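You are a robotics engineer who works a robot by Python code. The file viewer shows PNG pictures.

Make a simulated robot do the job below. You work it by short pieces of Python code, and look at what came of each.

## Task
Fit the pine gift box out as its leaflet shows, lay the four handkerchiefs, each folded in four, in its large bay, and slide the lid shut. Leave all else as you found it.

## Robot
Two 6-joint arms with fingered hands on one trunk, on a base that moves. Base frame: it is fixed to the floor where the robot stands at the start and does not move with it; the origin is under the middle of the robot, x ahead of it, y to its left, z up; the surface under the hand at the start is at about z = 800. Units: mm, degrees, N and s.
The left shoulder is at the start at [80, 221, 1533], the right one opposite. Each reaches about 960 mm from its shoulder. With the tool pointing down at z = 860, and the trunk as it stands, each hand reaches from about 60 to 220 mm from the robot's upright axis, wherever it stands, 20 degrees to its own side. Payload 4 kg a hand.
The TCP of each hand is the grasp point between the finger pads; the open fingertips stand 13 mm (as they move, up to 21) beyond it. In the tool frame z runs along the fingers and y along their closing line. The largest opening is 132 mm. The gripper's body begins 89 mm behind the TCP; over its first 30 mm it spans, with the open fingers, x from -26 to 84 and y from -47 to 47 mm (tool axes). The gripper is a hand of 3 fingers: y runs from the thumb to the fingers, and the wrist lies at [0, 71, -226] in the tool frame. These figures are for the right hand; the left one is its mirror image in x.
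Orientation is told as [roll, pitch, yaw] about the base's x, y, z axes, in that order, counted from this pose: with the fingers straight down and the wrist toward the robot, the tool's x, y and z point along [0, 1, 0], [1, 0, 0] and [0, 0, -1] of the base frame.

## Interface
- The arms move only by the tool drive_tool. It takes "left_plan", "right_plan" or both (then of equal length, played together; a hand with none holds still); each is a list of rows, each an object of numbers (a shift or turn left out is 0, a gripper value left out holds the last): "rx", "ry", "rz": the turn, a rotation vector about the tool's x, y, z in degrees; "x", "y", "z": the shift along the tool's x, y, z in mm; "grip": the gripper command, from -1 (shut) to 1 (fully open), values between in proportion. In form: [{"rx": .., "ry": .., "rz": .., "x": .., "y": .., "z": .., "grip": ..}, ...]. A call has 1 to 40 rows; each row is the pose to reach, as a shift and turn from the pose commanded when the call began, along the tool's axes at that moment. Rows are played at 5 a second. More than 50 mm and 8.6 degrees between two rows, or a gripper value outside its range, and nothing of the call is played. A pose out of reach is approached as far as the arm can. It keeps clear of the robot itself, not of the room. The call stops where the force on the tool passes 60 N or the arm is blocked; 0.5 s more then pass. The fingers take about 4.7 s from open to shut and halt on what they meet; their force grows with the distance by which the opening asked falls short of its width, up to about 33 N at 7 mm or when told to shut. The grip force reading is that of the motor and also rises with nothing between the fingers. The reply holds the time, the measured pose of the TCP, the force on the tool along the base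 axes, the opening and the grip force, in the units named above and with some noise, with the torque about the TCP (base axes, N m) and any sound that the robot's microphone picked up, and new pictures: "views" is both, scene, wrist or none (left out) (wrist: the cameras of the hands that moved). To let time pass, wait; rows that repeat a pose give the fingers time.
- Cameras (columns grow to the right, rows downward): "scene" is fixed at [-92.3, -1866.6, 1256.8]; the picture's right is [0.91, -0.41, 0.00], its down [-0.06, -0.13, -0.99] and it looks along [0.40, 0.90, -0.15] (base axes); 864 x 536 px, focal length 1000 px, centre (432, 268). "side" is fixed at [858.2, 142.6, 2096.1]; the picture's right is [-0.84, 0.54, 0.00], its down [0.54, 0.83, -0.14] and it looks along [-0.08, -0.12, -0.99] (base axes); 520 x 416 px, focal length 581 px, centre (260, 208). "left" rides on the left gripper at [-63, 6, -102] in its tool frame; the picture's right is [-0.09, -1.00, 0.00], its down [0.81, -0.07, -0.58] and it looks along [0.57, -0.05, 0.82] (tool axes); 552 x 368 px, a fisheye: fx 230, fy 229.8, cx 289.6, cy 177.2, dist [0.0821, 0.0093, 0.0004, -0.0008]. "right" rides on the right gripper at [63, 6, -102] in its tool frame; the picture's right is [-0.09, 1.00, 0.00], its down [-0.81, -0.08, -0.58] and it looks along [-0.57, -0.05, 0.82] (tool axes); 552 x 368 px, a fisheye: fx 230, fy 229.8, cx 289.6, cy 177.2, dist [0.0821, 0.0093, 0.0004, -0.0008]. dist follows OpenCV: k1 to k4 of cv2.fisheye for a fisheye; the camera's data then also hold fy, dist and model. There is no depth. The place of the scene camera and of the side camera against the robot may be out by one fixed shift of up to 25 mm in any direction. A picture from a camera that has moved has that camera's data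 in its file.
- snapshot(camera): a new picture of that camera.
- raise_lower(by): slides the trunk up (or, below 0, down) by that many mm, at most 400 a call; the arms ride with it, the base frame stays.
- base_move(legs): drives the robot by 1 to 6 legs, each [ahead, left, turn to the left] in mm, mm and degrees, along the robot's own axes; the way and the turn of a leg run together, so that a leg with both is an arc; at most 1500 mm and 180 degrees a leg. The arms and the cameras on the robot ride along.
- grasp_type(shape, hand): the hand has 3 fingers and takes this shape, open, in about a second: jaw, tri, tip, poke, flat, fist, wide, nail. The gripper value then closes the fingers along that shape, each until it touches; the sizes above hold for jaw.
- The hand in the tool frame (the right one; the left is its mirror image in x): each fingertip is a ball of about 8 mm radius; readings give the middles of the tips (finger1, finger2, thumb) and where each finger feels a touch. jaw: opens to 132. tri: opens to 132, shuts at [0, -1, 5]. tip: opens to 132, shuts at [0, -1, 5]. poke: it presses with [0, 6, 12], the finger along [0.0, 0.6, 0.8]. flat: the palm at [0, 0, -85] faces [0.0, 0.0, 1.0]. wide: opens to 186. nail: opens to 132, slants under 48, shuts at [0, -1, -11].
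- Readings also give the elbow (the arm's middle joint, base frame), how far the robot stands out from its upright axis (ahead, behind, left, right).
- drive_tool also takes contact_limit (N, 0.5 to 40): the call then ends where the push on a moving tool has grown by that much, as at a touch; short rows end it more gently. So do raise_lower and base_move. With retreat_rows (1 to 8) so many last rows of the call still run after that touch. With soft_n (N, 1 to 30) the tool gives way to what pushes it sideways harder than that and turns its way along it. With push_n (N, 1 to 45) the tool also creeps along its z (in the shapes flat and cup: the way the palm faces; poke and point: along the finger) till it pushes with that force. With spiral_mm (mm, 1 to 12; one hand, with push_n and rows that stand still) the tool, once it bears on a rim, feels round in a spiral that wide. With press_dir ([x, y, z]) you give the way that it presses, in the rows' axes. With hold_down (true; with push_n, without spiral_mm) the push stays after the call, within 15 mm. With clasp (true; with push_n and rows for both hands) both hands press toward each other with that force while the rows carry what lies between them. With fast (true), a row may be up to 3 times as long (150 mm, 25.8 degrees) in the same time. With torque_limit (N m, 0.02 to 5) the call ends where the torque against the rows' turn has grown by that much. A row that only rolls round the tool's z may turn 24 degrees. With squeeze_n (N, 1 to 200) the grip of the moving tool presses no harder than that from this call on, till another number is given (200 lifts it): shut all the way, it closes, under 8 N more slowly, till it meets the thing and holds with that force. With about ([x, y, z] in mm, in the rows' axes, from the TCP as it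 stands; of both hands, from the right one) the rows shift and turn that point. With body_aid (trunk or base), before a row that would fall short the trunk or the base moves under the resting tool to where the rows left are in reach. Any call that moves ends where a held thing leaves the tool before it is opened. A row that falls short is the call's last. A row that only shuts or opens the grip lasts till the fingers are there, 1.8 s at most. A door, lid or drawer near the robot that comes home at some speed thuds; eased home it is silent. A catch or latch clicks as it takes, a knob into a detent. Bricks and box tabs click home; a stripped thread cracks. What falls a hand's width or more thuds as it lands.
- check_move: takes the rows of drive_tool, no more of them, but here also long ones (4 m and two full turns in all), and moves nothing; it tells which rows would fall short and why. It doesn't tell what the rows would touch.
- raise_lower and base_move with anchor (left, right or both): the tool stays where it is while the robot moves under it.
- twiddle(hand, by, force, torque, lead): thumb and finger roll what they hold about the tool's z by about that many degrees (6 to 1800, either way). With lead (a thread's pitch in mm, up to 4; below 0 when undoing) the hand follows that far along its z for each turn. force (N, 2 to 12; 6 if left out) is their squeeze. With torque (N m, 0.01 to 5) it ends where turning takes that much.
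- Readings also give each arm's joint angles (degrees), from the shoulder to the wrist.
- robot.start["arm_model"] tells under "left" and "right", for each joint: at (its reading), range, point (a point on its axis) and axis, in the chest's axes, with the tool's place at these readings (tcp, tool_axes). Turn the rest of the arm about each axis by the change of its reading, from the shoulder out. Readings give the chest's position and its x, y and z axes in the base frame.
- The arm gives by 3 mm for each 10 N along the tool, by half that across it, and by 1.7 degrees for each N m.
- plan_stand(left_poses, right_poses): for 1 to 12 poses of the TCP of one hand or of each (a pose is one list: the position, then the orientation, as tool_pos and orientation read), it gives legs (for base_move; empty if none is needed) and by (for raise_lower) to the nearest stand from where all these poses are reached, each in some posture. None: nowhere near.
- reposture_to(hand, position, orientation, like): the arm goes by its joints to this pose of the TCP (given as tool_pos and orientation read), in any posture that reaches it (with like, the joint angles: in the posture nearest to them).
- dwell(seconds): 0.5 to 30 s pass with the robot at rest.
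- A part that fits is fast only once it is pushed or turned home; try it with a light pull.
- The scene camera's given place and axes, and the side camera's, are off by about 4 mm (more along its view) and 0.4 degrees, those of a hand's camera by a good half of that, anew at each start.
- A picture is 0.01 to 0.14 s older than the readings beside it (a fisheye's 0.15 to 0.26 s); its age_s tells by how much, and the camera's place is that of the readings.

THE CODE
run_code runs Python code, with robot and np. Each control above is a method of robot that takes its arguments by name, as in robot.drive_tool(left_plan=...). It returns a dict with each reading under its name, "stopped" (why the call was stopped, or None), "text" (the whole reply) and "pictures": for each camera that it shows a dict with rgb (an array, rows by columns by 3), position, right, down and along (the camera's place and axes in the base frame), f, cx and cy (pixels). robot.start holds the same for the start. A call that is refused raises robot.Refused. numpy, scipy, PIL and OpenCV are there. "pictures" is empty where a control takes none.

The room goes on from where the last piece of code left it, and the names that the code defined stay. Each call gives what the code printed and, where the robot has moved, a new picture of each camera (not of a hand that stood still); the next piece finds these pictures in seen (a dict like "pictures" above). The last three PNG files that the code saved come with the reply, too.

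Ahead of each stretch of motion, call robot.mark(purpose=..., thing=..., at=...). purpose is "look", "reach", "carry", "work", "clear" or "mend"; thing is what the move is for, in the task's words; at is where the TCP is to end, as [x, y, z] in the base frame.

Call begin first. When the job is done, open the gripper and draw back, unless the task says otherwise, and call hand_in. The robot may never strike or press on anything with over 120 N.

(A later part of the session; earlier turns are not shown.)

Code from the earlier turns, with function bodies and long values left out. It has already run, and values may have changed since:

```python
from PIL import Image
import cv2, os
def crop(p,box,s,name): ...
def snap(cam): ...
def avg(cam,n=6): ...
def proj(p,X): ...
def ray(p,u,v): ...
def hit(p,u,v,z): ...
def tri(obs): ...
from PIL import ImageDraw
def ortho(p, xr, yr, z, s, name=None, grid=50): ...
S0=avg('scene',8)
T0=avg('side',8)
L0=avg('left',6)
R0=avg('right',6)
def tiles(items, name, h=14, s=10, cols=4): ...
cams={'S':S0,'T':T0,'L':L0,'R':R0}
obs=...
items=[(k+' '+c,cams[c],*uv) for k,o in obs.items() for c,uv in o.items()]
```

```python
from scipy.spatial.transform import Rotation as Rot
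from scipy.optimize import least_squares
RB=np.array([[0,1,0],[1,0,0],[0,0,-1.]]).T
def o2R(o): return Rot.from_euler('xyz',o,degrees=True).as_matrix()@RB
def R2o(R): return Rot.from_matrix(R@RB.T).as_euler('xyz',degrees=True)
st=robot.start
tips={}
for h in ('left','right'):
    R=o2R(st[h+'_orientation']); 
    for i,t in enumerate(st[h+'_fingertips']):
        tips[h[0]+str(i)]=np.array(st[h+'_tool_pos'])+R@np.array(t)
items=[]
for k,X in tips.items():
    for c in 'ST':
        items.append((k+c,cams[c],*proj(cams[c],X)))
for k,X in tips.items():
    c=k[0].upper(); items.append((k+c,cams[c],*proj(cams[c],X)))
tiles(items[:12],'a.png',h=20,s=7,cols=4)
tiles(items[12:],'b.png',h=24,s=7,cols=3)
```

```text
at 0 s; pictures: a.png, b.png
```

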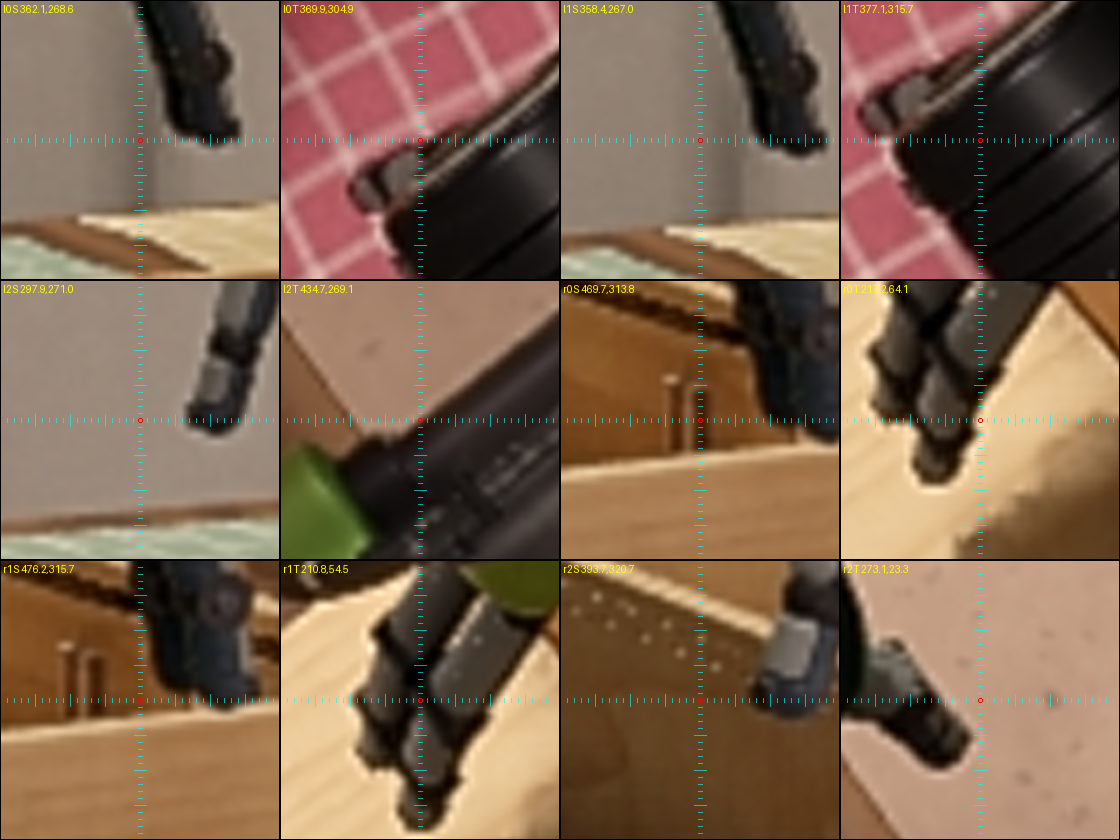

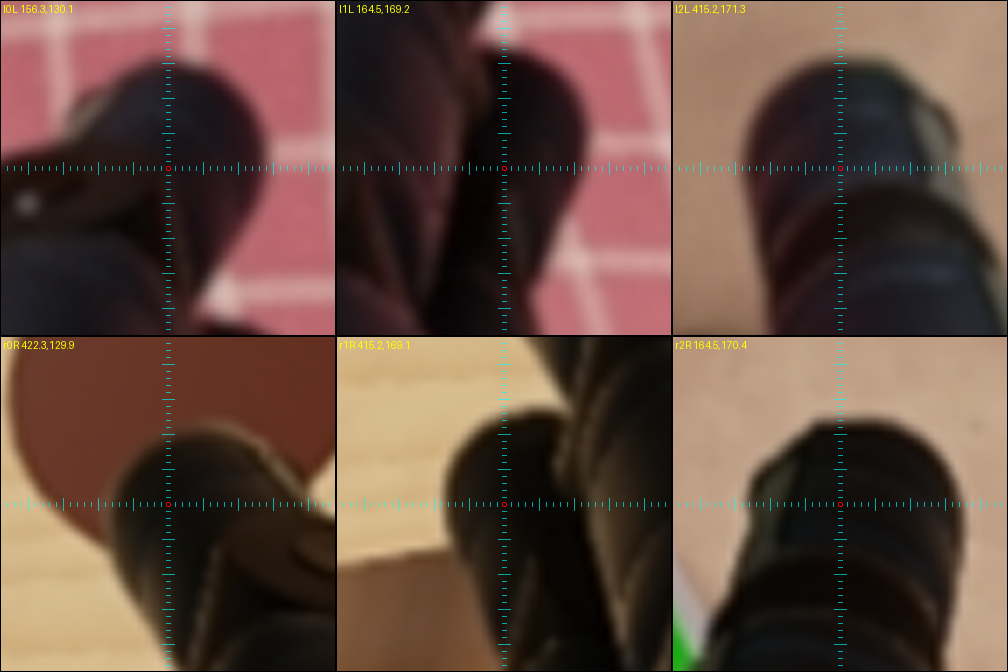

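```python
obs={
'lidNL':{'R':(226.3,28.5),'T':(275.3,82),'S':(402.5,374.7)},
'lidNR':{'R':(275.3,197),'S':(460.7,400.8)},
'tabNR':{'R':(249,217.4),'S':(447.7,414.3)},
'tabNL':{'L':(316.6,319),'S':(236.3,288.7)},
'pinkNR':{'L':(373.3,52.7),'T':(398.7,257),'S':(317,326.5)},
'pinkNL':{'L':(327.3,239),'T':(469,357),'S':(285.3,306.7)},
'pinkFR':{'L':(112.6,41.2),'T':(300.5,322.3)},
'greenNR':{'L':(325,250.5),'T':(478,368),'S':(279,304.3)},
'boxNR':{'T':(269.3,103.5),'S':(420.3,319.6)},
'boxFR':{'T':(190.2,160),'S':(516.6,308.2)},
'boxNL':{'T':(371.8,238),'S':(346.7,289.8)},
}
known=[('S',tips['l2'],(297.9+10.6,271-1.3)),('S',tips['r2'],(393.7+12.7,320.7-2.2)),('S',tips['r1'],(476.2+12,315.7-3)),('S',tips['l0'],(362.1+10.5,268.6-2.5)),
 ('T',tips['r0'],(217.2-6.3,64.1+5.5)),('T',tips['r2'],(273.1-5.7,23.3+5.8)),
 ('L',tips['l0'],(157.3,128.3)),('L',tips['l1'],(164,165)),('L',tips['l2'],(415.2,169)),
 ('R',tips['r0'],(426.3,131.9)),('R',tips['r1'],(419.2,168.6)),('R',tips['r2'],(168.5,171.4))]
def corr(p,c):
    # c: shift (camera axes, mm), rotvec (camera axes, deg)
    M=np.stack([p['right'],p['down'],p['along']],1)
    U,_,Vt=np.linalg.svd(M); M=U@Vt
    q=dict(p); q['position']=np.asarray(p['position'])+M@c[:3]
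    M2=M@Rot.from_rotvec(np.radians(c[3:6])).as_matrix()
    q['right'],q['down'],q['along']=M2.T; return q
names=list(obs)
X0=np.array([tri([(cams[c],*uv) for c,uv in obs[k].items()])[0] for k in names])
plane={'lidNL':5,'lidNR':5,'tabNR':0,'tabNL':0,'pinkNR':1.5,'pinkNL':1.5,'pinkFR':1.5,'greenNR':1.5}
def camM(p): return np.stack([p['right'],p['down'],p['along']],1)
def res(x):
    C={c:x[6*i:6*i+6] for i,c in enumerate('STLR')}; sh=x[24:27]; zt=x[27]; X=x[28:].reshape(-1,3)
    Q={c:corr(cams[c],C[c]) for c in C}; r=[]
    for k,Xk in zip(names,X):
        for c,uv in obs[k].items(): r+=list((proj(Q[c],Xk)-uv)/0.6)
        if k in plane: r.append((Xk[2]-zt-plane[k])/1.0)
    for c,Xk,uv in known: r+=list((proj(Q[c],Xk)-uv)/(1.0 if c in 'ST' else 1.5))
    for c in 'ST':
        r+=list((C[c][:3]-camM(cams[c]).T@sh)/np.array([6,6,10])); r+=list(C[c][3:]/0.4)
    r+=list(sh/20)
    for c in 'LR': r+=list(C[c][:3]/2.2); r+=list(C[c][3:]/0.25)
    r.append((X[names.index('boxNR')][2]-X[names.index('boxFR')][2])/0.5);r.append((X[names.index('boxNR')][2]-X[names.index('boxNL')][2])/0.5)
    return np.array(r)
sol=least_squares(res,np.r_[np.zeros(27),800,X0.ravel()])
np.set_printoptions(precision=2,suppress=True,linewidth=150)
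x=sol.x; print(sol.cost,len(sol.fun)); CC={c:x[6*i:6*i+6] for i,c in enumerate('STLR')}; print(CC,x[24:28])
for k,Xk in zip(names,x[28:].reshape(-1,3)): print(k,Xk)
print(sol.fun)
```

```text
12.546445712940788 113
{'S': array([-14.19,  -0.54,   0.72,  -0.16,  -0.25,   0.36]), 'T': array([ 8.82, -8.97,  2.26,  0.18,  0.16,  0.05]), 'L': array([-0.05,  1.78,  0.32,  0.15, -0.05, -0.12]), 'R': array([-2.54, -0.4 , -0.01, -0.07,  0.06, -0.12])} [-12.64   0.2    0.57 799.82]
lidNL [ 546.25 -247.5   804.78]
lidNR [ 566.99 -443.21  805.08]
tabNR [ 524.53 -482.9   799.33]
tabNL [491.78 833.5  799.77]
pinkNR [538.54 240.47 801.16]
pinkNL [536.04 501.15 801.71]
pinkFR [801.08 239.49 801.22]
greenNR [532.41 531.33 801.53]
boxNR [ 604.66 -189.49  890.4 ]
boxFR [ 813.84 -176.24  890.5 ]
boxNL [584.94 170.65 890.5 ]
[-0.29  0.03  0.79  0.1   1.12  0.08 -0.04 -0.01 -0.07  0.04  0.2   0.26  0.83  0.39 -0.99 -0.29 -0.5  -0.21 -0.51 -0.26 -0.6  -0.05  0.02  0.08
  0.22 -0.24  0.4  -0.13 -0.16 -0.57 -0.4  -0.32  0.07 -1.3  -0.11  0.39 -0.08  0.3  -0.17 -0.61 -0.1   0.57  0.14  0.57  0.16  1.38  0.82  0.21
 -0.43 -0.14 -0.35 -0.9  -0.39  0.13 -0.37  0.51 -0.34  0.17 -0.38  0.46  0.04 -0.43  0.32 -0.07  0.76  0.18 -0.03  0.32  0.38  0.35 -0.24  0.07
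 -0.48 -0.8   0.41  1.03  0.35  0.11 -0.15 -0.65 -0.42  0.8  -0.36 -0.57 -0.43 -0.12  0.57 -0.39 -0.62  0.91 -0.32 -0.37  0.19  0.44  0.41  0.11
 -0.63  0.01  0.03 -0.02  0.81  0.14  0.61 -0.19 -0.48 -1.15 -0.18 -0.01 -0.26  0.25 -0.47 -0.21 -0.2 ]
at 0 s; pictures: none, as the robot has not moved
```

```python
def fix(p,cam): return corr(p,CC[{'scene':'S','side':'T','left':'L','right':'R'}[cam]])
S=fix(S0,'scene');T=fix(T0,'side');L=fix(L0,'left');R=fix(R0,'right')
def cropg(p,box,s,name,step=5):
    x0,y0,x1,y1=box
    U,V=np.meshgrid(x0+(np.arange(int((x1-x0)*s))+.5)/s,y0+(np.arange(int((y1-y0)*s))+.5)/s)
    im=Image.fromarray(cv2.remap(p['rgb'],U.astype(np.float32),V.astype(np.float32),cv2.INTER_CUBIC))
    d=ImageDraw.Draw(im,'RGBA')
    for u in range(int(np.ceil(x0/step)*step),int(x1),step):
        if u%(2*step)==0: d.text(((u-x0)*s+2,2),str(u),fill=(255,255,0,255))
        for v in range(int(np.ceil(y0/step)*step),int(y1),step):
            d.ellipse([(u-x0)*s-1,(v-y0)*s-1,(u-x0)*s+1,(v-y0)*s+1],fill=(0,255,255,200 if (u%(2*step)==0 and v%(2*step)==0) else 90))
    for v in range(int(np.ceil(y0/step)*step),int(y1),step):
        if v%(2*step)==0: d.text((2,(v-y0)*s+2),str(v),fill=(255,255,0,255))
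    if name: im.save(name)
    return im
cropg(S,(560,300,700,375),10,'a.png')
cropg(T,(30,115,160,260),8,'b.png')
```

```text
at 0 s; pictures: a.png, b.png
```

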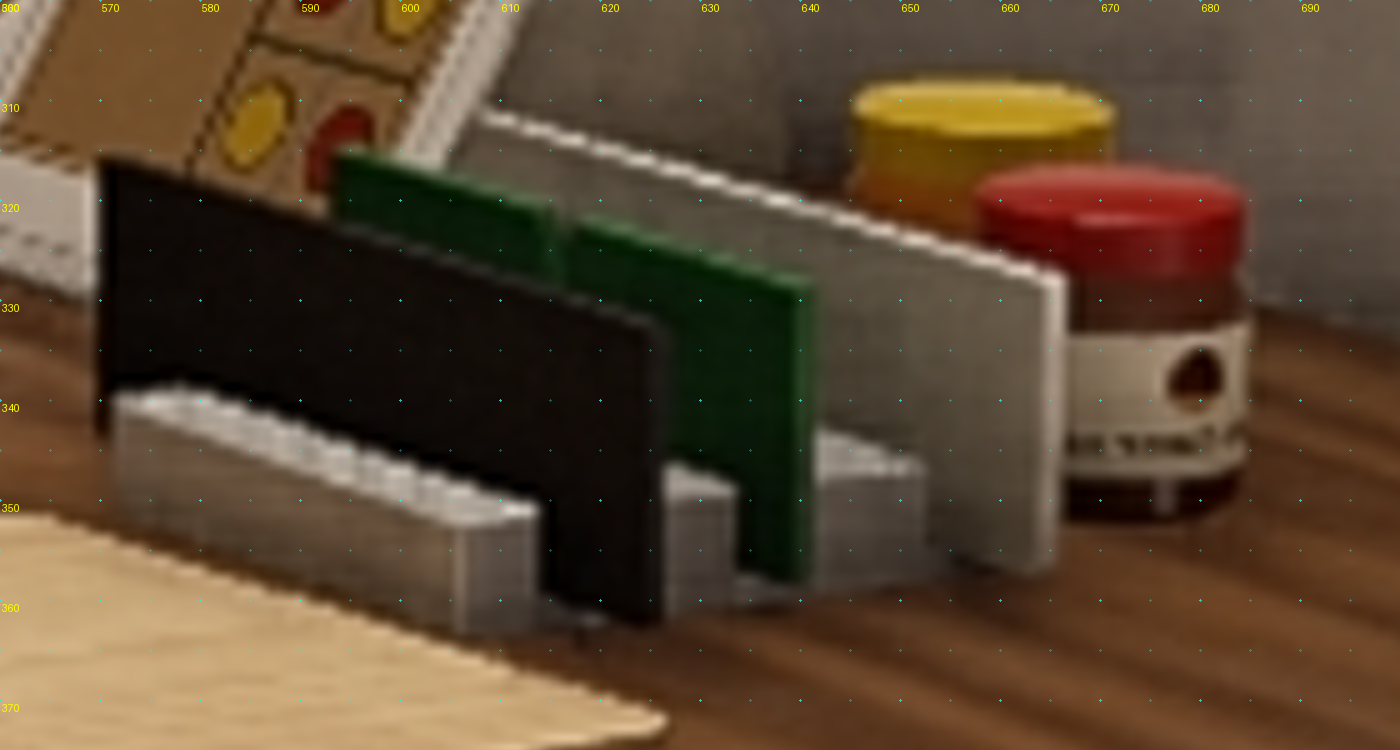

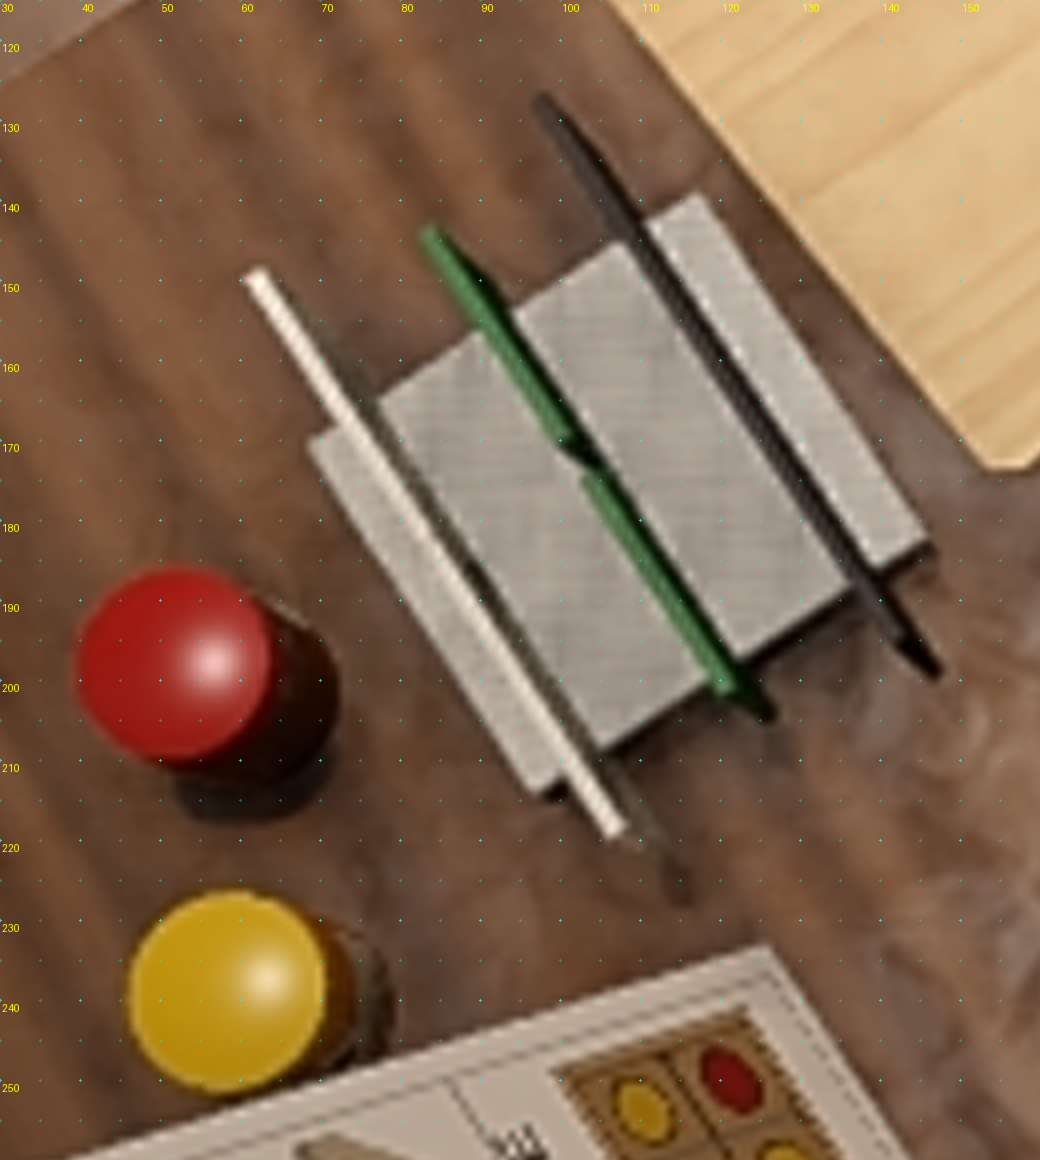

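```python
def t2(n,s,t):
    X,e=tri([(S,*s),(T,*t)]); print(n,X,e); return X
bR=t2('black R',(625.8,332.3),(97.2,126.3)); bL=t2('black L',(570.7,315.8),(142,194))
gR=t2('green R',(640.8,328.6),(83.4,143.2)); gL=t2('green L',(594.3,314.8),(120.8,202.3))
wR=t2('white R',(665.6,327.4),(61.6,148.7)); wL=t2('white L',(608.5,311.2),(107.2,219.3))
for a,b in((bR,bL),(gR,gL),(wR,wL)): print((a+b)/2,np.linalg.norm(a-b),np.degrees(np.arctan2(-(b-a)[0],(b-a)[1])))
jr2=t2('red2',(671.2,319.6),(51.7,197.8)); jy2=t2('yel2',(658.4,310.8),(58.4,239))
t2('rack NR top',(606,352.6),(117.2,138.7)); t2('rack NL top',(571,339.5),(146,182.6))
print(hit(S,626,362.3,803))
cropg(T,(195,110,325,240),9,'a.png')
cropg(T,(215,255,275,360),9,'b.png')
cropg(S,(440,280,530,330),14,'c.png')
```

```text
black R [ 943.19 -357.    866.35] [array([-0.1,  0. ]), array([-0.1, -0. ])]
black L [ 938.45 -175.32  865.24] [array([ 0.4, -0.1]), array([ 0.3, -0. ])]
green R [ 987.76 -340.81  866.06] [array([-0.2,  0. ]), array([-0.1, -0. ])]
green L [ 986.63 -185.18  864.75] [array([-0.,  0.]), array([-0.,  0.])]
white R [1033.34 -355.46  867.02] [array([-0.1,  0. ]), array([-0.1, -0. ])]
white L [1030.21 -169.55  865.57] [array([-0.3,  0.1]), array([-0.3,  0. ])]
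[ 940.82 -266.16  865.8 ] 181.74086442948098 1.4939563911555953
[ 987.2  -262.99  865.41] 155.64115893026016 0.4154797629863294
[1031.78 -262.51  866.29] 185.9471467780965 0.9666474394771111
red2 [1106.71 -275.62  860.84] [array([-0.1,  0. ]), array([-0.1, -0. ])]
yel2 [1139.06 -190.54  861.03] [array([ 0., -0.]), array([0.1, 0. ])]
rack NR top [ 923.14 -324.72  823.43] [array([ 0.1, -0. ]), array([0.1, 0. ])]
rack NL top [ 921.46 -203.51  824.01] [array([-0.1,  0. ]), array([-0.1,  0. ])]
[ 961.12 -334.49  803.  ]
at 0 s; pictures: a.png, b.png, c.png
```

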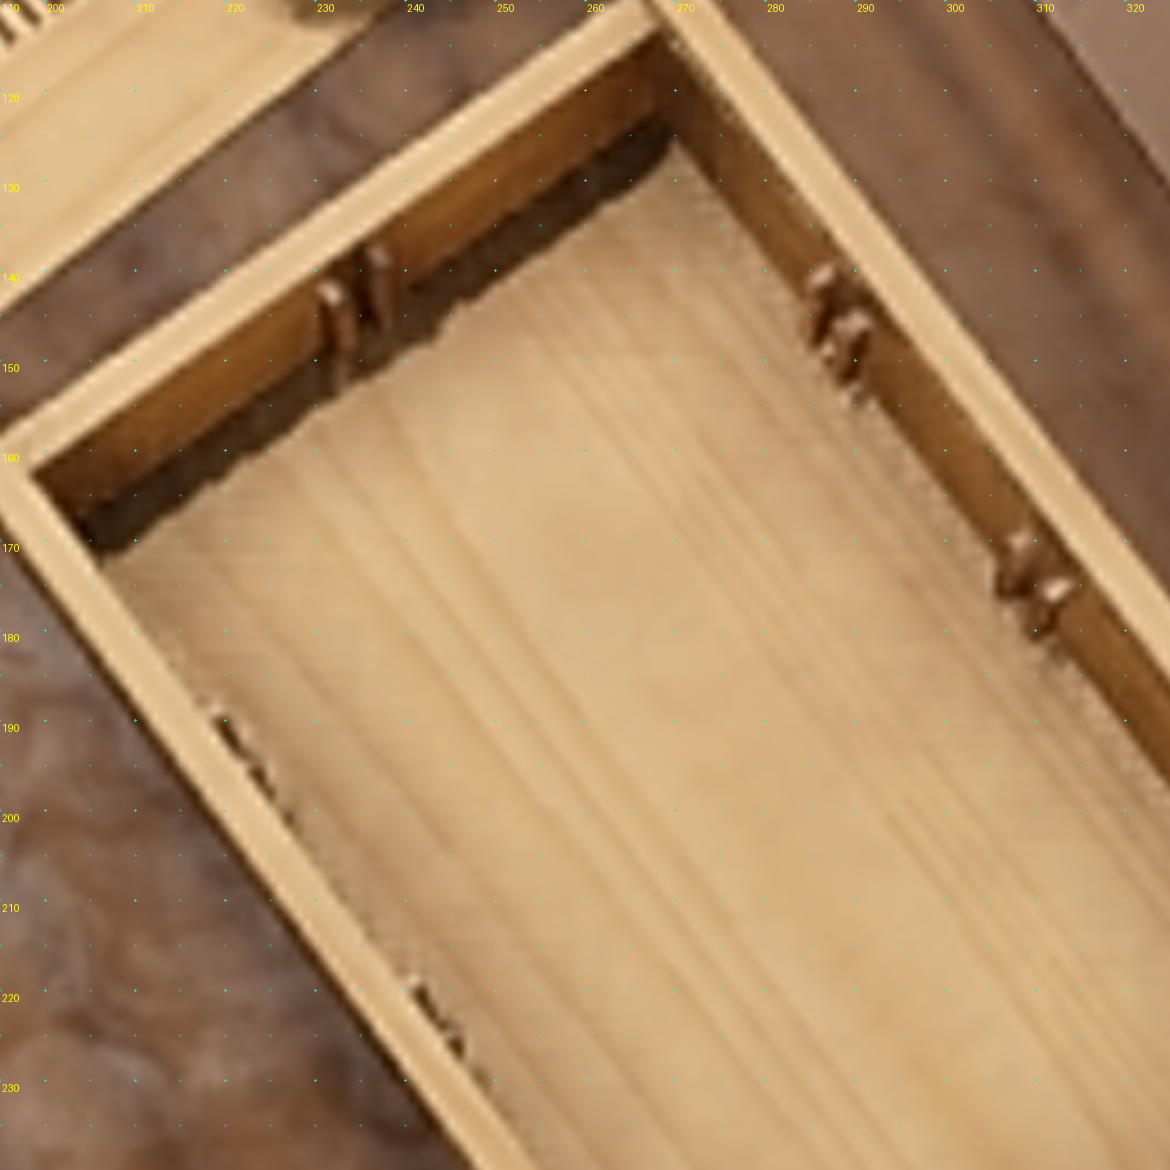

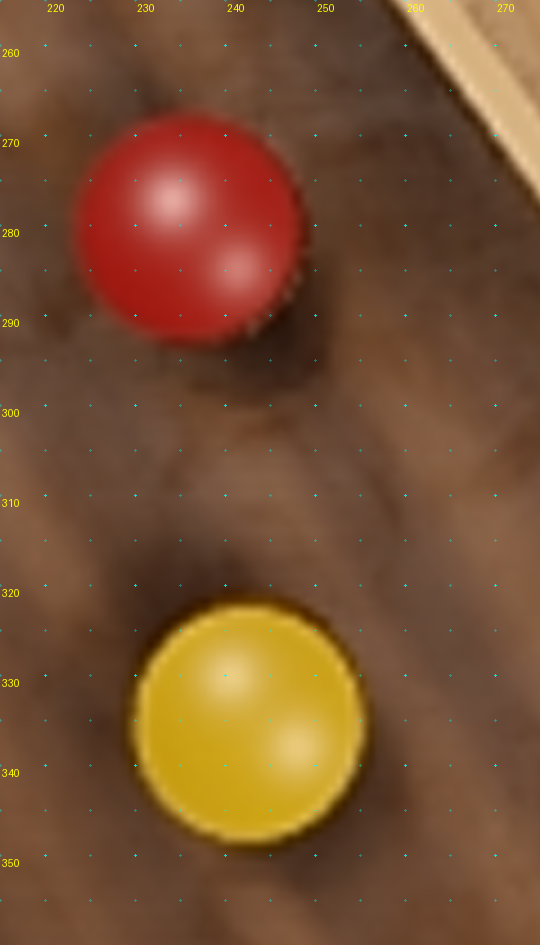

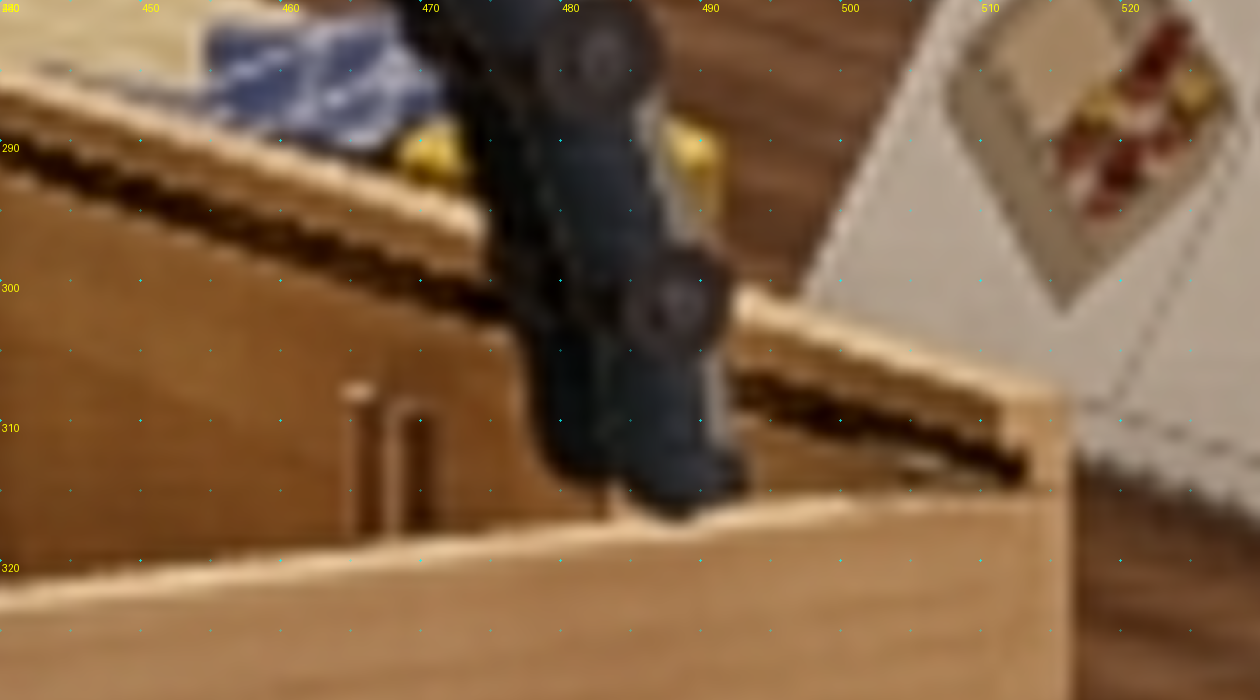

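```python
print('far rib a',tri([(S,465.5,307.8),(T,*proj(T,hit(T,245,224,860)))]))
# box frame
NR=np.array([604.66,-189.49]);FR=np.array([813.84,-176.24]);NL=np.array([584.94,170.65])
FL=hit(T,291.4,298.6,890.5)[:2]; print('FL',FL)
bc=(NR+FR+NL+FL)/4; ey=((NL-NR)+(FL-FR)); ex=((FR-NR)+(FL-NL)); print(bc,np.linalg.norm(ex)/2,np.linalg.norm(ey)/2,np.degrees(np.arctan2(ex[1],ex[0])),np.degrees(np.arctan2(-ey[0],ey[1])))
byaw=3.25
def b2w(u,v,z=0):
    a=np.radians(byaw); return np.array([bc[0]+u*np.cos(a)-v*np.sin(a),bc[1]+u*np.sin(a)+v*np.cos(a),z])
def w2b(X):
    a=np.radians(byaw); d=np.asarray(X)[:2]-bc; return np.array([d[0]*np.cos(a)+d[1]*np.sin(a),-d[0]*np.sin(a)+d[1]*np.cos(a),X[2]])
def hitplane(p,u,v,P0,n):
    w=ray(p,u,v); o=p['position']; return o+w*((P0-o)@n)/(w@n)
nx=b2w(1,0)-b2w(0,0); ny=b2w(0,1)-b2w(0,0)
for uv in [(465.5,307.8),(469,309)]: print('scene rib',w2b(hitplane(S,*uv,b2w(89,0),nx)))
for uv in [(475,303.8),(475,300.3),(475,296.8),(512,314.7),(512,311.8),(512,308.3)]: print('groove',w2b(hitplane(S,*uv,b2w(93,0),nx)))
for uv in [(450,321.5),(500,316.5)]: print('end wall top',w2b(hitplane(S,*uv,b2w(0,-180),ny)))
for uv in [(231.8,142.3),(236.8,138.7),(286.5,140.4),(290,145.8),(308.6,170.2),(312.3,175.5)]: print('side rib',w2b(hit(T,*uv,858)))
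jr1=hit(T,235.7,280.2,861); jy1=hit(T,242.7,335.2,861); print(jr1,jy1, 25.6*1235/581)
AM=robot.start['arm_model']
def fk(h,q,pts=False):
    m=AM[h]; Rm=np.eye(3); t=np.zeros(3); P=[]
    for i in range(7):
        a=np.array(m['axis'][i]); p=np.array(m['point'][i]); P.append(Rm@p+t)
        if np.linalg.norm(a)<.5: continue
        Ri=Rot.from_rotvec(a/np.linalg.norm(a)*np.radians(q[i]-m['at'][i])).as_matrix()
        t=t+Rm@(p-Ri@p); Rm=Rm@Ri
    out=(Rm@np.array(m['tcp'])+t, Rm@np.array(m['tool_axes']).T)
    return out+(np.array(P),) if pts else out
print(fk('right',AM['right']['at']))
for h in AM:
    P=np.array(AM[h]['point']); print(np.linalg.norm(P[3]-P[1]),np.linalg.norm(P[5]-P[3]))
r=robot.plan_stand(right_poses=[[941,-266,850,0,0,0],[1032,-263,850,0,0,0],[1139,-190,850,0,0,90],[700,-12,850,0,0,93],[700,-90,850,0,0,3]])
print(r)
```

```text
far rib a (array([788.59,  -0.78, 863.9 ]), [array([ 0., -0.]), array([ 0., -0.])])
FL [793.61 183.42]
[699.26  -2.92] 209.3304678683219 360.45329228438237 3.5631065642409827 3.1766185135248555
scene rib [ 89.    -3.28 863.99]
scene rib [ 89.   -18.34 863.95]
groove [ 93.   -36.65 877.58]
groove [ 93.   -36.66 884.93]
groove [ 93.   -36.67 892.28]
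groove [  93.   -182.26  879.83]
groove [  93.   -182.21  885.54]
groove [  93.   -182.15  892.42]
end wall top [ -41.94 -180.    879.38]
end wall top [  67.32 -180.    878.37]
side rib [   6.33 -166.39  858.  ]
side rib [  -7.27 -166.49  858.  ]
side rib [-92.87 -98.99 858.  ]
side rib [-91.79 -84.71 858.  ]
side rib [-91.82 -17.07 858.  ]
side rib [-91.23  -2.93 858.  ]
[869.68  88.46 861.  ] [918.79 192.   861.  ] 54.41652323580034
(array([ 592.8, -321.7, -601.3]), array([[ 0.  ,  1.  ,  0.01],
       [ 1.  , -0.  ,  0.  ],
       [ 0.  ,  0.01, -1.  ]]))
376.8866673152554 344.12946691615934
376.8669393831197 344.0831440219065
{'stopped': None, 'text': 'legs: None\nby: None', 'legs': None, 'by': None, 'pictures': {}}
at 0 s; pictures: scene, side
```

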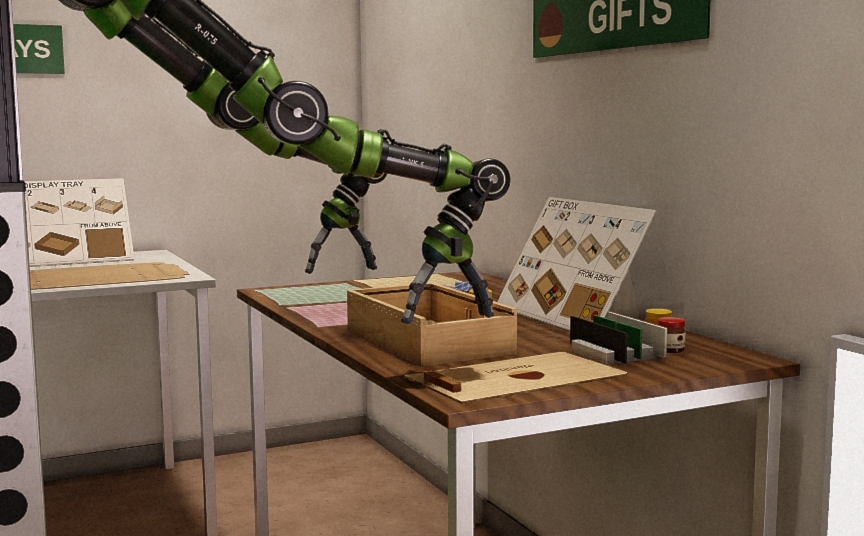

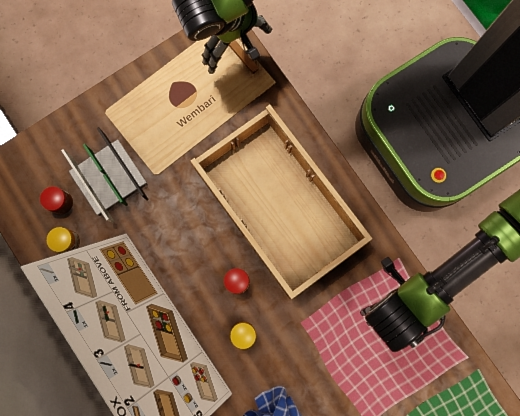

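```python
print(tri([(R,147,19.5),(T,391.3,108)]),tri([(L,435,29),(T,438,175)]))
zb=tri([(R,147,19.5),(T,391.3,108)])[0][2]
for uv in [(445,77),(491,136),(365,110),(405,185),(450,40),(520,165)]: print(uv,hit(T,*uv,zb))
print('col in scene',hitplane(S,42,400,np.array([0,-70,0]),np.array([0,1,0.])),hitplane(S,25,185,np.array([0,-70,0]),np.array([0,1,0.])),hitplane(S,16,100,np.array([0,-70,0]),np.array([0,1,0.])))
crop(T,(350,0,520,230),5,'a.png')
crop(S,(0,0,300,536),2,'b.png')
IDX=[0,1,3,4,5,6]
def ik(h,p,Rm,chest,q0=None,multi=True):
    # chest: (pos, Rc)
    cp,Rc=chest; pl=Rc.T@(np.asarray(p,float)-cp); Rl=Rc.T@Rm
    rg=np.array(AM[h]['range'])[IDX]
    def f(x):
        q=np.zeros(7); q[IDX]=x; a,B=fk(h,q)
        return np.r_[a-pl,Rot.from_matrix(B@Rl.T).as_rotvec()*300]
    starts=[np.array(q0 if q0 is not None else AM[h]['at'])[IDX]]
    if multi: starts+= [np.array([0,30,60,a,-70,b]) for a,b in((50,90),(-50,-90),(30,150),(-30,-150))]
    best=None
    for s in starts:
        s=np.clip(s,rg[:,0]+.01,rg[:,1]-.01)
        r=least_squares(f,s,bounds=(rg[:,0],rg[:,1]),max_nfev=60)
        if best is None or r.cost<best.cost-1e-3: best=r
        if best.cost<0.5: break
    q=np.zeros(7); q[IDX]=best.x
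    return q,np.sqrt(2*best.cost)
def chest_at(x,y,z,hd=0): return (np.array([x+8,y,z]),Rot.from_euler('z',hd,degrees=True).as_matrix())
for bx,bz in((330,1300),(330,1200),(280,1200)):
    print('base',bx,bz)
    for p,o in [([941,-266,850],[0,0,0]),([1032,-263,850],[0,0,0]),([1139,-190,850],[0,0,90]),([1139,-190,850],[0,0,-90]),([1139,-190,850],[0,0,0]),([700,-12,850],[0,0,93]),([700,-12,850],[0,0,-87]),([700,-90,850],[0,0,3]),([700,-90,950],[0,0,3])]:
        q,e=ik('right',p,o2R(o),chest_at(bx,0,bz)); print(p,o,q.round(0),round(e,1))
```

```text
(array([ 146.98, -131.93,  253.09]), [array([ 0.2, -0.2]), array([ 0.1, -0.3])]) (array([156.92, 135.71, 271.48]), [array([-0., -0.]), array([0., 0.])])
(445, 77) [ -62.98 -121.8   253.09]
(491, 136) [-71.3  124.24 253.09]
(365, 110) [ 224.51 -172.87  253.09]
(405, 185) [258.62 104.3  253.09]
(450, 40) [-152.96 -218.2   253.09]
(520, 165) [-92.72 253.76 253.09]
col in scene [-49.27 -70.   784.87] [ -53.38  -70.   1152.72] [ -58.37  -70.   1291.59]
base 330 1300
[941, -266, 850] [0, 0, 0] [   4.   68.    0.    2.   -3. -115.   -5.] 61.9
[1032, -263, 850] [0, 0, 0] [   4.   68.    0.    7.   -3. -115.   -4.] 5.4
[1139, -190, 850] [0, 0, 90] [ -8.  67.   0.  12. -40. -83. -75.] 36.9
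[1139, -190, 850] [0, 0, -90] [  3.  67.   0.  12.  40. -80.  79.] 32.5
[1139, -190, 850] [0, 0, 0] [  -2.   68.    0.   12.    2. -110.    2.] 84.9
[700, -12, 850] [0, 0, 93] [ -39.   -5.    0.  117.  -38. -115.  -75.] 108.1
[700, -12, 850] [0, 0, -87] [ -25.   -4.    0.  126.   37. -102.  127.] 0.0
[700, -90, 850] [0, 0, 3] [ -28.  -19.    0.  125.   18. -115.   35.] 169.9
[700, -90, 950] [0, 0, 3] [ -31.  -25.    0.  141.   20. -115.   41.] 223.1
base 330 1200
[941, -266, 850] [0, 0, 0] [   5.   74.    0.    2.   -3. -115.   -6.] 114.7
[1032, -263, 850] [0, 0, 0] [   4.   77.    0.    2.   -3. -115.   -4.] 44.3
[1139, -190, 850] [0, 0, 90] [ -8.  74.   0.  12. -39. -90. -81.] 18.3
[1139, -190, 850] [0, 0, -90] [  3.  74.   0.  12.  40. -88.  85.] 13.7
[1139, -190, 850] [0, 0, 0] [  -2.   78.    0.    6.    2. -115.    2.] 69.3
[700, -12, 850] [0, 0, 93] [ -37.   -5.    0.  130.  -43. -115.  -86.] 160.3
[700, -12, 850] [0, 0, -87] [ -26.    5.    0.  135.   41. -115.  139.] 5.9
[700, -90, 850] [0, 0, 3] [ -31.  -25.    0.  141.   20. -115.   41.] 223.1
[700, -90, 950] [0, 0, 3] [ -33.  -24.    0.  147.   23. -115.   47.] 277.6
base 280 1200
[941, -266, 850] [0, 0, 0] [   4.   76.    0.    2.   -3. -115.   -5.] 74.2
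[1032, -263, 850] [0, 0, 0] [   3.   79.    0.    2.   -2. -115.   -4.] 33.4
[1139, -190, 850] [0, 0, 90] [ -7.  75.   0.  12. -39. -86. -80.] 56.9
[1139, -190, 850] [0, 0, -90] [  3.  75.   0.  12.  40. -84.  83.] 52.7
[1139, -190, 850] [0, 0, 0] [  -2.   76.    0.   11.    2. -115.    2.] 107.0
[700, -12, 850] [0, 0, 93] [ -35.    4.    0.  121.  -46. -115.  -90.] 146.8
[700, -12, 850] [0, 0, -87] [ -22.   11.    0.  127.   42. -115.  136.] 5.3
[700, -90, 850] [0, 0, 3] [ -25.  -16.    0.  131.   18. -115.   35.] 234.3
[700, -90, 950] [0, 0, 3] [ -27.  -20.    0.  145.   20. -115.   40.] 289.0
at 0 s; pictures: a.png, b.png
```

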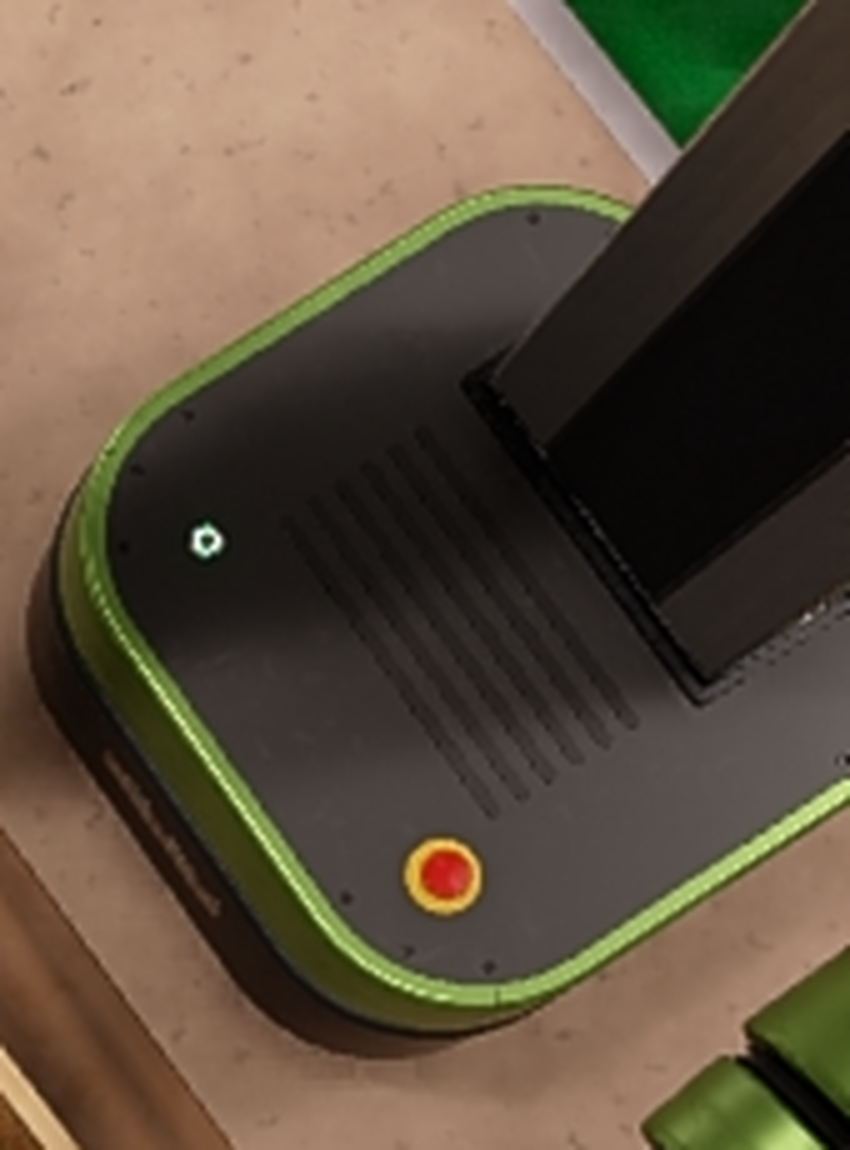

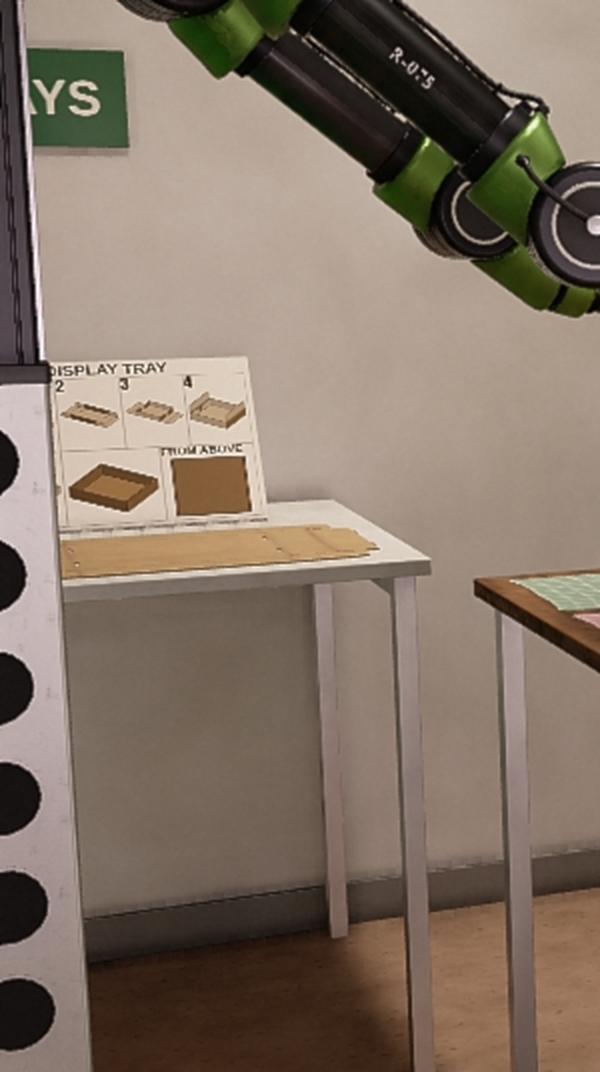

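```python
# fast analytic-ish IK: own Newton with numpy
def rodr(a,t):
    K=np.array([[0,-a[2],a[1]],[a[2],0,-a[0]],[-a[1],a[0],0]]); return np.eye(3)+np.sin(t)*K+(1-np.cos(t))*K@K
MM={h:dict(ax=[np.array(AM[h]['axis'][i])/np.linalg.norm(AM[h]['axis'][i]) for i in IDX],pt=[np.array(AM[h]['point'][i]) for i in IDX],at=np.array(AM[h]['at'])[IDX],rg=np.array(AM[h]['range'])[IDX],tcp=np.array(AM[h]['tcp']),Rt=Rot.from_matrix(np.array(AM[h]['tool_axes']).T).as_matrix()) for h in AM}
def fkj(h,x):
    m=MM[h]; Rm=np.eye(3); t=np.zeros(3); A=[];P=[]
    for i in range(6):
        a=m['ax'][i];p=m['pt'][i]; A.append(Rm@a);P.append(Rm@p+t)
        Ri=rodr(a,np.radians(x[i]-m['at'][i])); t=t+Rm@(p-Ri@p); Rm=Rm@Ri
    e=Rm@m['tcp']+t; A=np.array(A);P=np.array(P)
    J=np.r_[np.cross(A,e-P).T,300*A.T]*np.pi/180
    return e,Rm@m['Rt'],J,P
def logR(Rm):
    w=np.array([Rm[2,1]-Rm[1,2],Rm[0,2]-Rm[2,0],Rm[1,0]-Rm[0,1]])/2; s=np.linalg.norm(w); c=(np.trace(Rm)-1)/2
    return w*(np.arctan2(s,c)/s if s>1e-9 else 1)
def ik2(h,p,Rm,chest,x0=None):
    cp,Rc=chest; pl=Rc.T@(np.asarray(p,float)-cp); Rl=Rc.T@Rm; m=MM[h]
    if x0 is None:
        sg=1 if h=='left' else -1
        w=pl+Rl@np.array([0,71,-226.])-m['pt'][1]; az=np.degrees(np.arctan2(w[1],w[0]))
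        yaw=np.degrees(np.arctan2(Rl[1,1],Rl[0,1])); rel=((yaw-az)*sg+180)%360-180
        x0=np.array([az*sg,25,80,40*np.sin(np.radians(rel)),-75,np.clip(rel,-175,175)])
    x=np.array(x0,float)
    for it in range(40):
        e,B,J,P=fkj(h,x); r=np.r_[pl-e,300*logR(Rl@B.T)]
        if np.linalg.norm(r)<.2: break
        dx=np.linalg.solve(J.T@J+0.02*np.eye(6),J.T@r); dx*=min(1,25/np.abs(dx).max()); x=x+dx; x[2]=max(x[2],0.5)
    mar=np.minimum(x-m['rg'][:,0],m['rg'][:,1]-x).min()
    if np.linalg.norm(r)>1: mar=-99
    return x,mar
for bz in (1530,1450,1350,1250):
    print('chest z',bz,' rows: rel yaw, cols: distance from shoulder 150..800; margin deg')
    for yaw in (0,-20,-40,-60,-90,-120,-150,-165):
        print('%5d'%yaw,' '.join('%4d'%max(-99,ik2('right',[82+d,-221,830],o2R([0,0,yaw]),chest_at(0,0,bz))[1]) for d in range(150,801,50)))
```

```text
chest z 1530  rows: rel yaw, cols: distance from shoulder 150..800; margin deg
    0   -2   -3   -4   -4   -2    0    8  -99  -99  -99  -99  -99  -99  -99
  -20    0   -2   -3   -2   -1    2    8  -99  -99  -99  -99  -99  -99  -99
  -40    2    1    1    1    3    6   11  -99  -99  -99  -99  -99  -99  -99
  -60    8    8    8    9   10   12   17   20  -99  -99  -99  -99  -99  -99
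  -90   21   22   23   24   25   27   30   35  -99  -99  -99  -99  -99  -99
 -120   31   37   43   44   44   46   48   51   36  -99  -99  -99  -99  -99
 -150   26   32   39   45   42   41   41   41   44   19  -99  -99  -99  -99
 -165   24   30   25   21   20   19   18   19   20   27  -99  -99  -99  -99
chest z 1450  rows: rel yaw, cols: distance from shoulder 150..800; margin deg
    0  -14  -17  -18  -18  -17  -14  -10   -3  -99  -99  -99  -99  -99  -99
  -20  -13  -15  -16  -16  -15  -12   -8   -2  -99  -99  -99  -99  -99  -99
  -40   -9  -10  -11  -10   -9   -7   -4    1  -99  -99  -99  -99  -99  -99
  -60   -2   -2   -2   -2   -1    0    3    8   16  -99  -99  -99  -99  -99
  -90   11   12   13   14   15   16   18   22   27   10  -99  -99  -99  -99
 -120   25   28   32   34   34   35   37   39   43   43  -99  -99  -99  -99
 -150   21   25   29   34   35   33   33   33   34   36   30  -99  -99  -99
 -165   19   23   19   16   15   14   13   13   14   15   18  -99  -99  -99
chest z 1350  rows: rel yaw, cols: distance from shoulder 150..800; margin deg
    0  -31  -34  -35  -34  -33  -31  -27  -22  -14  -99  -99  -99  -99  -99
  -20  -29  -31  -32  -32  -30  -28  -25  -20  -13  -99  -99  -99  -99  -99
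  -40  -24  -25  -25  -25  -24  -21  -18  -14   -8    5  -99  -99  -99  -99
  -60  -16  -16  -16  -15  -14  -12   -9   -6   -1    7  -99  -99  -99  -99
  -90   -1    0    0    1    2    4    6    9   13   18   22  -99  -99  -99
 -120    7   11   16   20   21   22   23   26   29   33   40  -99  -99  -99
 -150    5    8   13   18   24   26   26   26   26   28   30   34  -99  -99
 -165    4    7   12   11   10    9    9    9   10   10   11   14  -99  -99
chest z 1250  rows: rel yaw, cols: distance from shoulder 150..800; margin deg
    0  -51  -53  -53  -51  -49  -46  -42  -37  -30  -20  -99  -99  -99  -99
  -20  -48  -49  -48  -47  -45  -42  -39  -34  -28  -18  -99  -99  -99  -99
  -40  -40  -40  -39  -38  -36  -34  -31  -27  -22  -14  -99  -99  -99  -99
  -60  -31  -30  -29  -27  -26  -23  -21  -17  -13   -7    4  -99  -99  -99
  -90  -15  -13  -12  -11   -9   -7   -4   -1    2    6   13  -99  -99  -99
 -120   -7   -2    3    5    7    8   10   13   17   21   27   35  -99  -99
 -150  -10   -6    0    5   12   19   19   20   21   22   24   26   23  -99
 -165  -11   -7   -1    4    6    6    6    6    6    7    8    9   12  -99
at 0 s; pictures: none, as the robot has not moved
```

```python
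lTR=t2('leaflet TR',(655.5,210),(21.2,266)); 
lBR=hit(T,125.8,233,801); lBL=hit(T,231.5,394,801); print(lBR,lBL)
print('TL',hitplane(S,549,197,lTR,np.cross(lBL-lBR,lTR-lBR)))
print('table far right',hit(S,800,364.5,800))
print('other table corner (z 800?)',hit(S,215,280,800),hit(S,166,250,800),'leg foot',hit(S,169,468,0),hit(S,365,433,0))
def margins(ch,poses,h='right'):
    for n,p,o in poses:
        x,m=ik2(h,p,o2R(o),ch); print('%-10s'%n,x.round(0),round(m))
poses=[('blk g',[941,-266,846],[0,0,-178.5]),('blk up',[941,-266,955],[0,0,-178.5]),('blk over',[700,-13,955],[0,0,-86.7]),('blk in',[700,-13,850],[0,0,-86.7]),
('grn over',[705,-118,955],[0,0,-176.7]),('grn in',[705,-118,850],[0,0,-176.7]),('wht g',[1032,-297,846],[0,0,-179]),('wht over',[739,-92,955],[0,0,-86.7]),
('y2',[1139,-190,852],[0,0,-179]),('r2',[1107,-276,852],[0,0,-179]),('r1',[870,88,852],[0,0,-140]),('y1',[919,192,852],[0,0,-130]),
('FL',[750,-51,960],[0,0,-176.7]),('FL',[750,-51,858],[0,0,-176.7]),('NL',[654,-57,960],[0,0,-176.7]),('NR',[659,-136,960],[0,0,-176.7])]
for c in [(440,250,1500),(460,270,1532)]:
    print(c); margins(chest_at(*c),poses)
```

```text
leaflet TR [1169.77 -130.47 1063.65] [array([ 0.2, -0.1]), array([0.2, 0. ])]
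[1020.35 -136.25  801.  ] [1009.54  285.48  801.  ]
TL [1158.33  290.21 1062.5 ]
table far right [1249.1  -476.52  800.  ]
other table corner (z 800?) [ 468.82 1002.63  800.  ] [ 450.29 1756.51  800.  ] leg foot [ 422.24 1740.57    0.  ] [1213.69 1824.88    0.  ]
(440, 250, 1500)
blk g      [ 41.  13.  71.  31. -57. 127.] 45
blk up     [ 41.  12.  91.  27. -73. 137.] 35
blk over   [  32.  -26.  128.   38. -122.   69.] -7
blk in     [  32.  -25.  110.   33. -108.   58.] 7
grn over   [ 54. -30. 130.  33. -78. 122.] 17
grn in     [ 54. -29. 112.  37. -64. 112.] 35
wht g      [ 37.  31.  43.  33. -46. 125.] 41
wht over   [  41.  -13.  118.   36. -130.   63.] -15
y2         [ 22.  51.   6.  36. -24. 128.] -99
r2         [ 31.  50.  10.  39. -30. 120.] -99
r1         [ -3. -13. 101.  28. -58. 134.] 38
y1         [-17.  -2.  90.  25. -56. 139.] 33
FL         [ 28. -32. 132.  22. -66. 146.] 15
FL         [ 28. -31. 114.  26. -51. 138.] 33
NL         [ 56. -44. 137.  35. -74. 116.] 10
NR         [ 69. -31. 132.  38. -87. 110.] 15
(460, 270, 1532)
blk g      [ 44.  14.  64.  35. -53. 119.] 53
blk up     [ 44.  11.  86.  29. -70. 131.] 41
blk over   [  40.  -27.  123.   33. -121.   58.] -6
blk in     [  40.  -25.  104.   29. -107.   49.] 8
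grn over   [ 62. -29. 125.  36. -79. 113.] 22
grn in     [ 62. -27. 105.  40. -66. 102.] 39
wht g      [ 40.  36.  29.  41. -40. 113.] 27
wht over   [  47.  -14.  114.   31. -128.   53.] -13
y2         [ 25.  40.  25.  26. -31. 137.] -99
r2         [ 34.  38.  30.  29. -37. 130.] -99
r1         [  1. -15.  97.  31. -55. 126.] 46
y1         [-15.  -5.  88.  28. -52. 134.] 38
FL         [ 38. -33. 127.  28. -65. 134.] 20
FL         [ 38. -30. 109.  33. -51. 124.] 36
NL         [ 70. -42. 131.  39. -79. 102.] 16
NR         [ 77. -29. 125.  39. -88. 102.] 22
at 0 s; pictures: none, as the robot has not moved
```

```python
def best_stand(posesR,posesL=(),xs=range(340,501,20),ys=range(100,281,20),zs=(1440,1470,1500,1532,1560,1585),n=6):
    out=[]
    PR=[(p,o2R(o)) for _,p,o in posesR]; PL=[(p,o2R(o)) for _,p,o in posesL]
    for x in xs:
        for y in ys:
            for z in zs:
                ch=chest_at(x,y,z); m=99
                for h,PP in(('right',PR),('left',PL)):
                    for p,Rm in PP:
                        m=min(m,ik2(h,p,Rm,ch)[1])
                        if m<-5: break
                out.append((round(m,1),x,y,z))
    out.sort(reverse=True); return out[:n]
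print(best_stand(poses[:8][::-1]))
print(best_stand(poses[8:]))
print(best_stand(poses[7:]+poses[:7]))
```

```text
[(np.float64(13.7), 460, 120, 1585), (np.float64(13.6), 480, 120, 1585), (np.float64(13.4), 500, 120, 1585), (np.float64(13.3), 440, 120, 1585), (np.float64(10.7), 440, 140, 1585), (np.float64(10.6), 460, 120, 1560)]
[(np.float64(15.3), 500, 220, 1560), (np.float64(14.8), 500, 260, 1532), (np.float64(14.0), 480, 240, 1532), (np.float64(13.9), 500, 240, 1532), (np.float64(13.3), 480, 220, 1532), (np.float64(13.1), 500, 220, 1532)]
[(np.float64(10.6), 460, 120, 1560), (np.float64(9.4), 500, 140, 1585), (np.float64(8.2), 480, 120, 1560), (np.float64(7.0), 460, 120, 1532), (np.float64(7.0), 440, 120, 1532), (np.float64(6.9), 480, 120, 1532)]
at 0 s; pictures: none, as the robot has not moved
```

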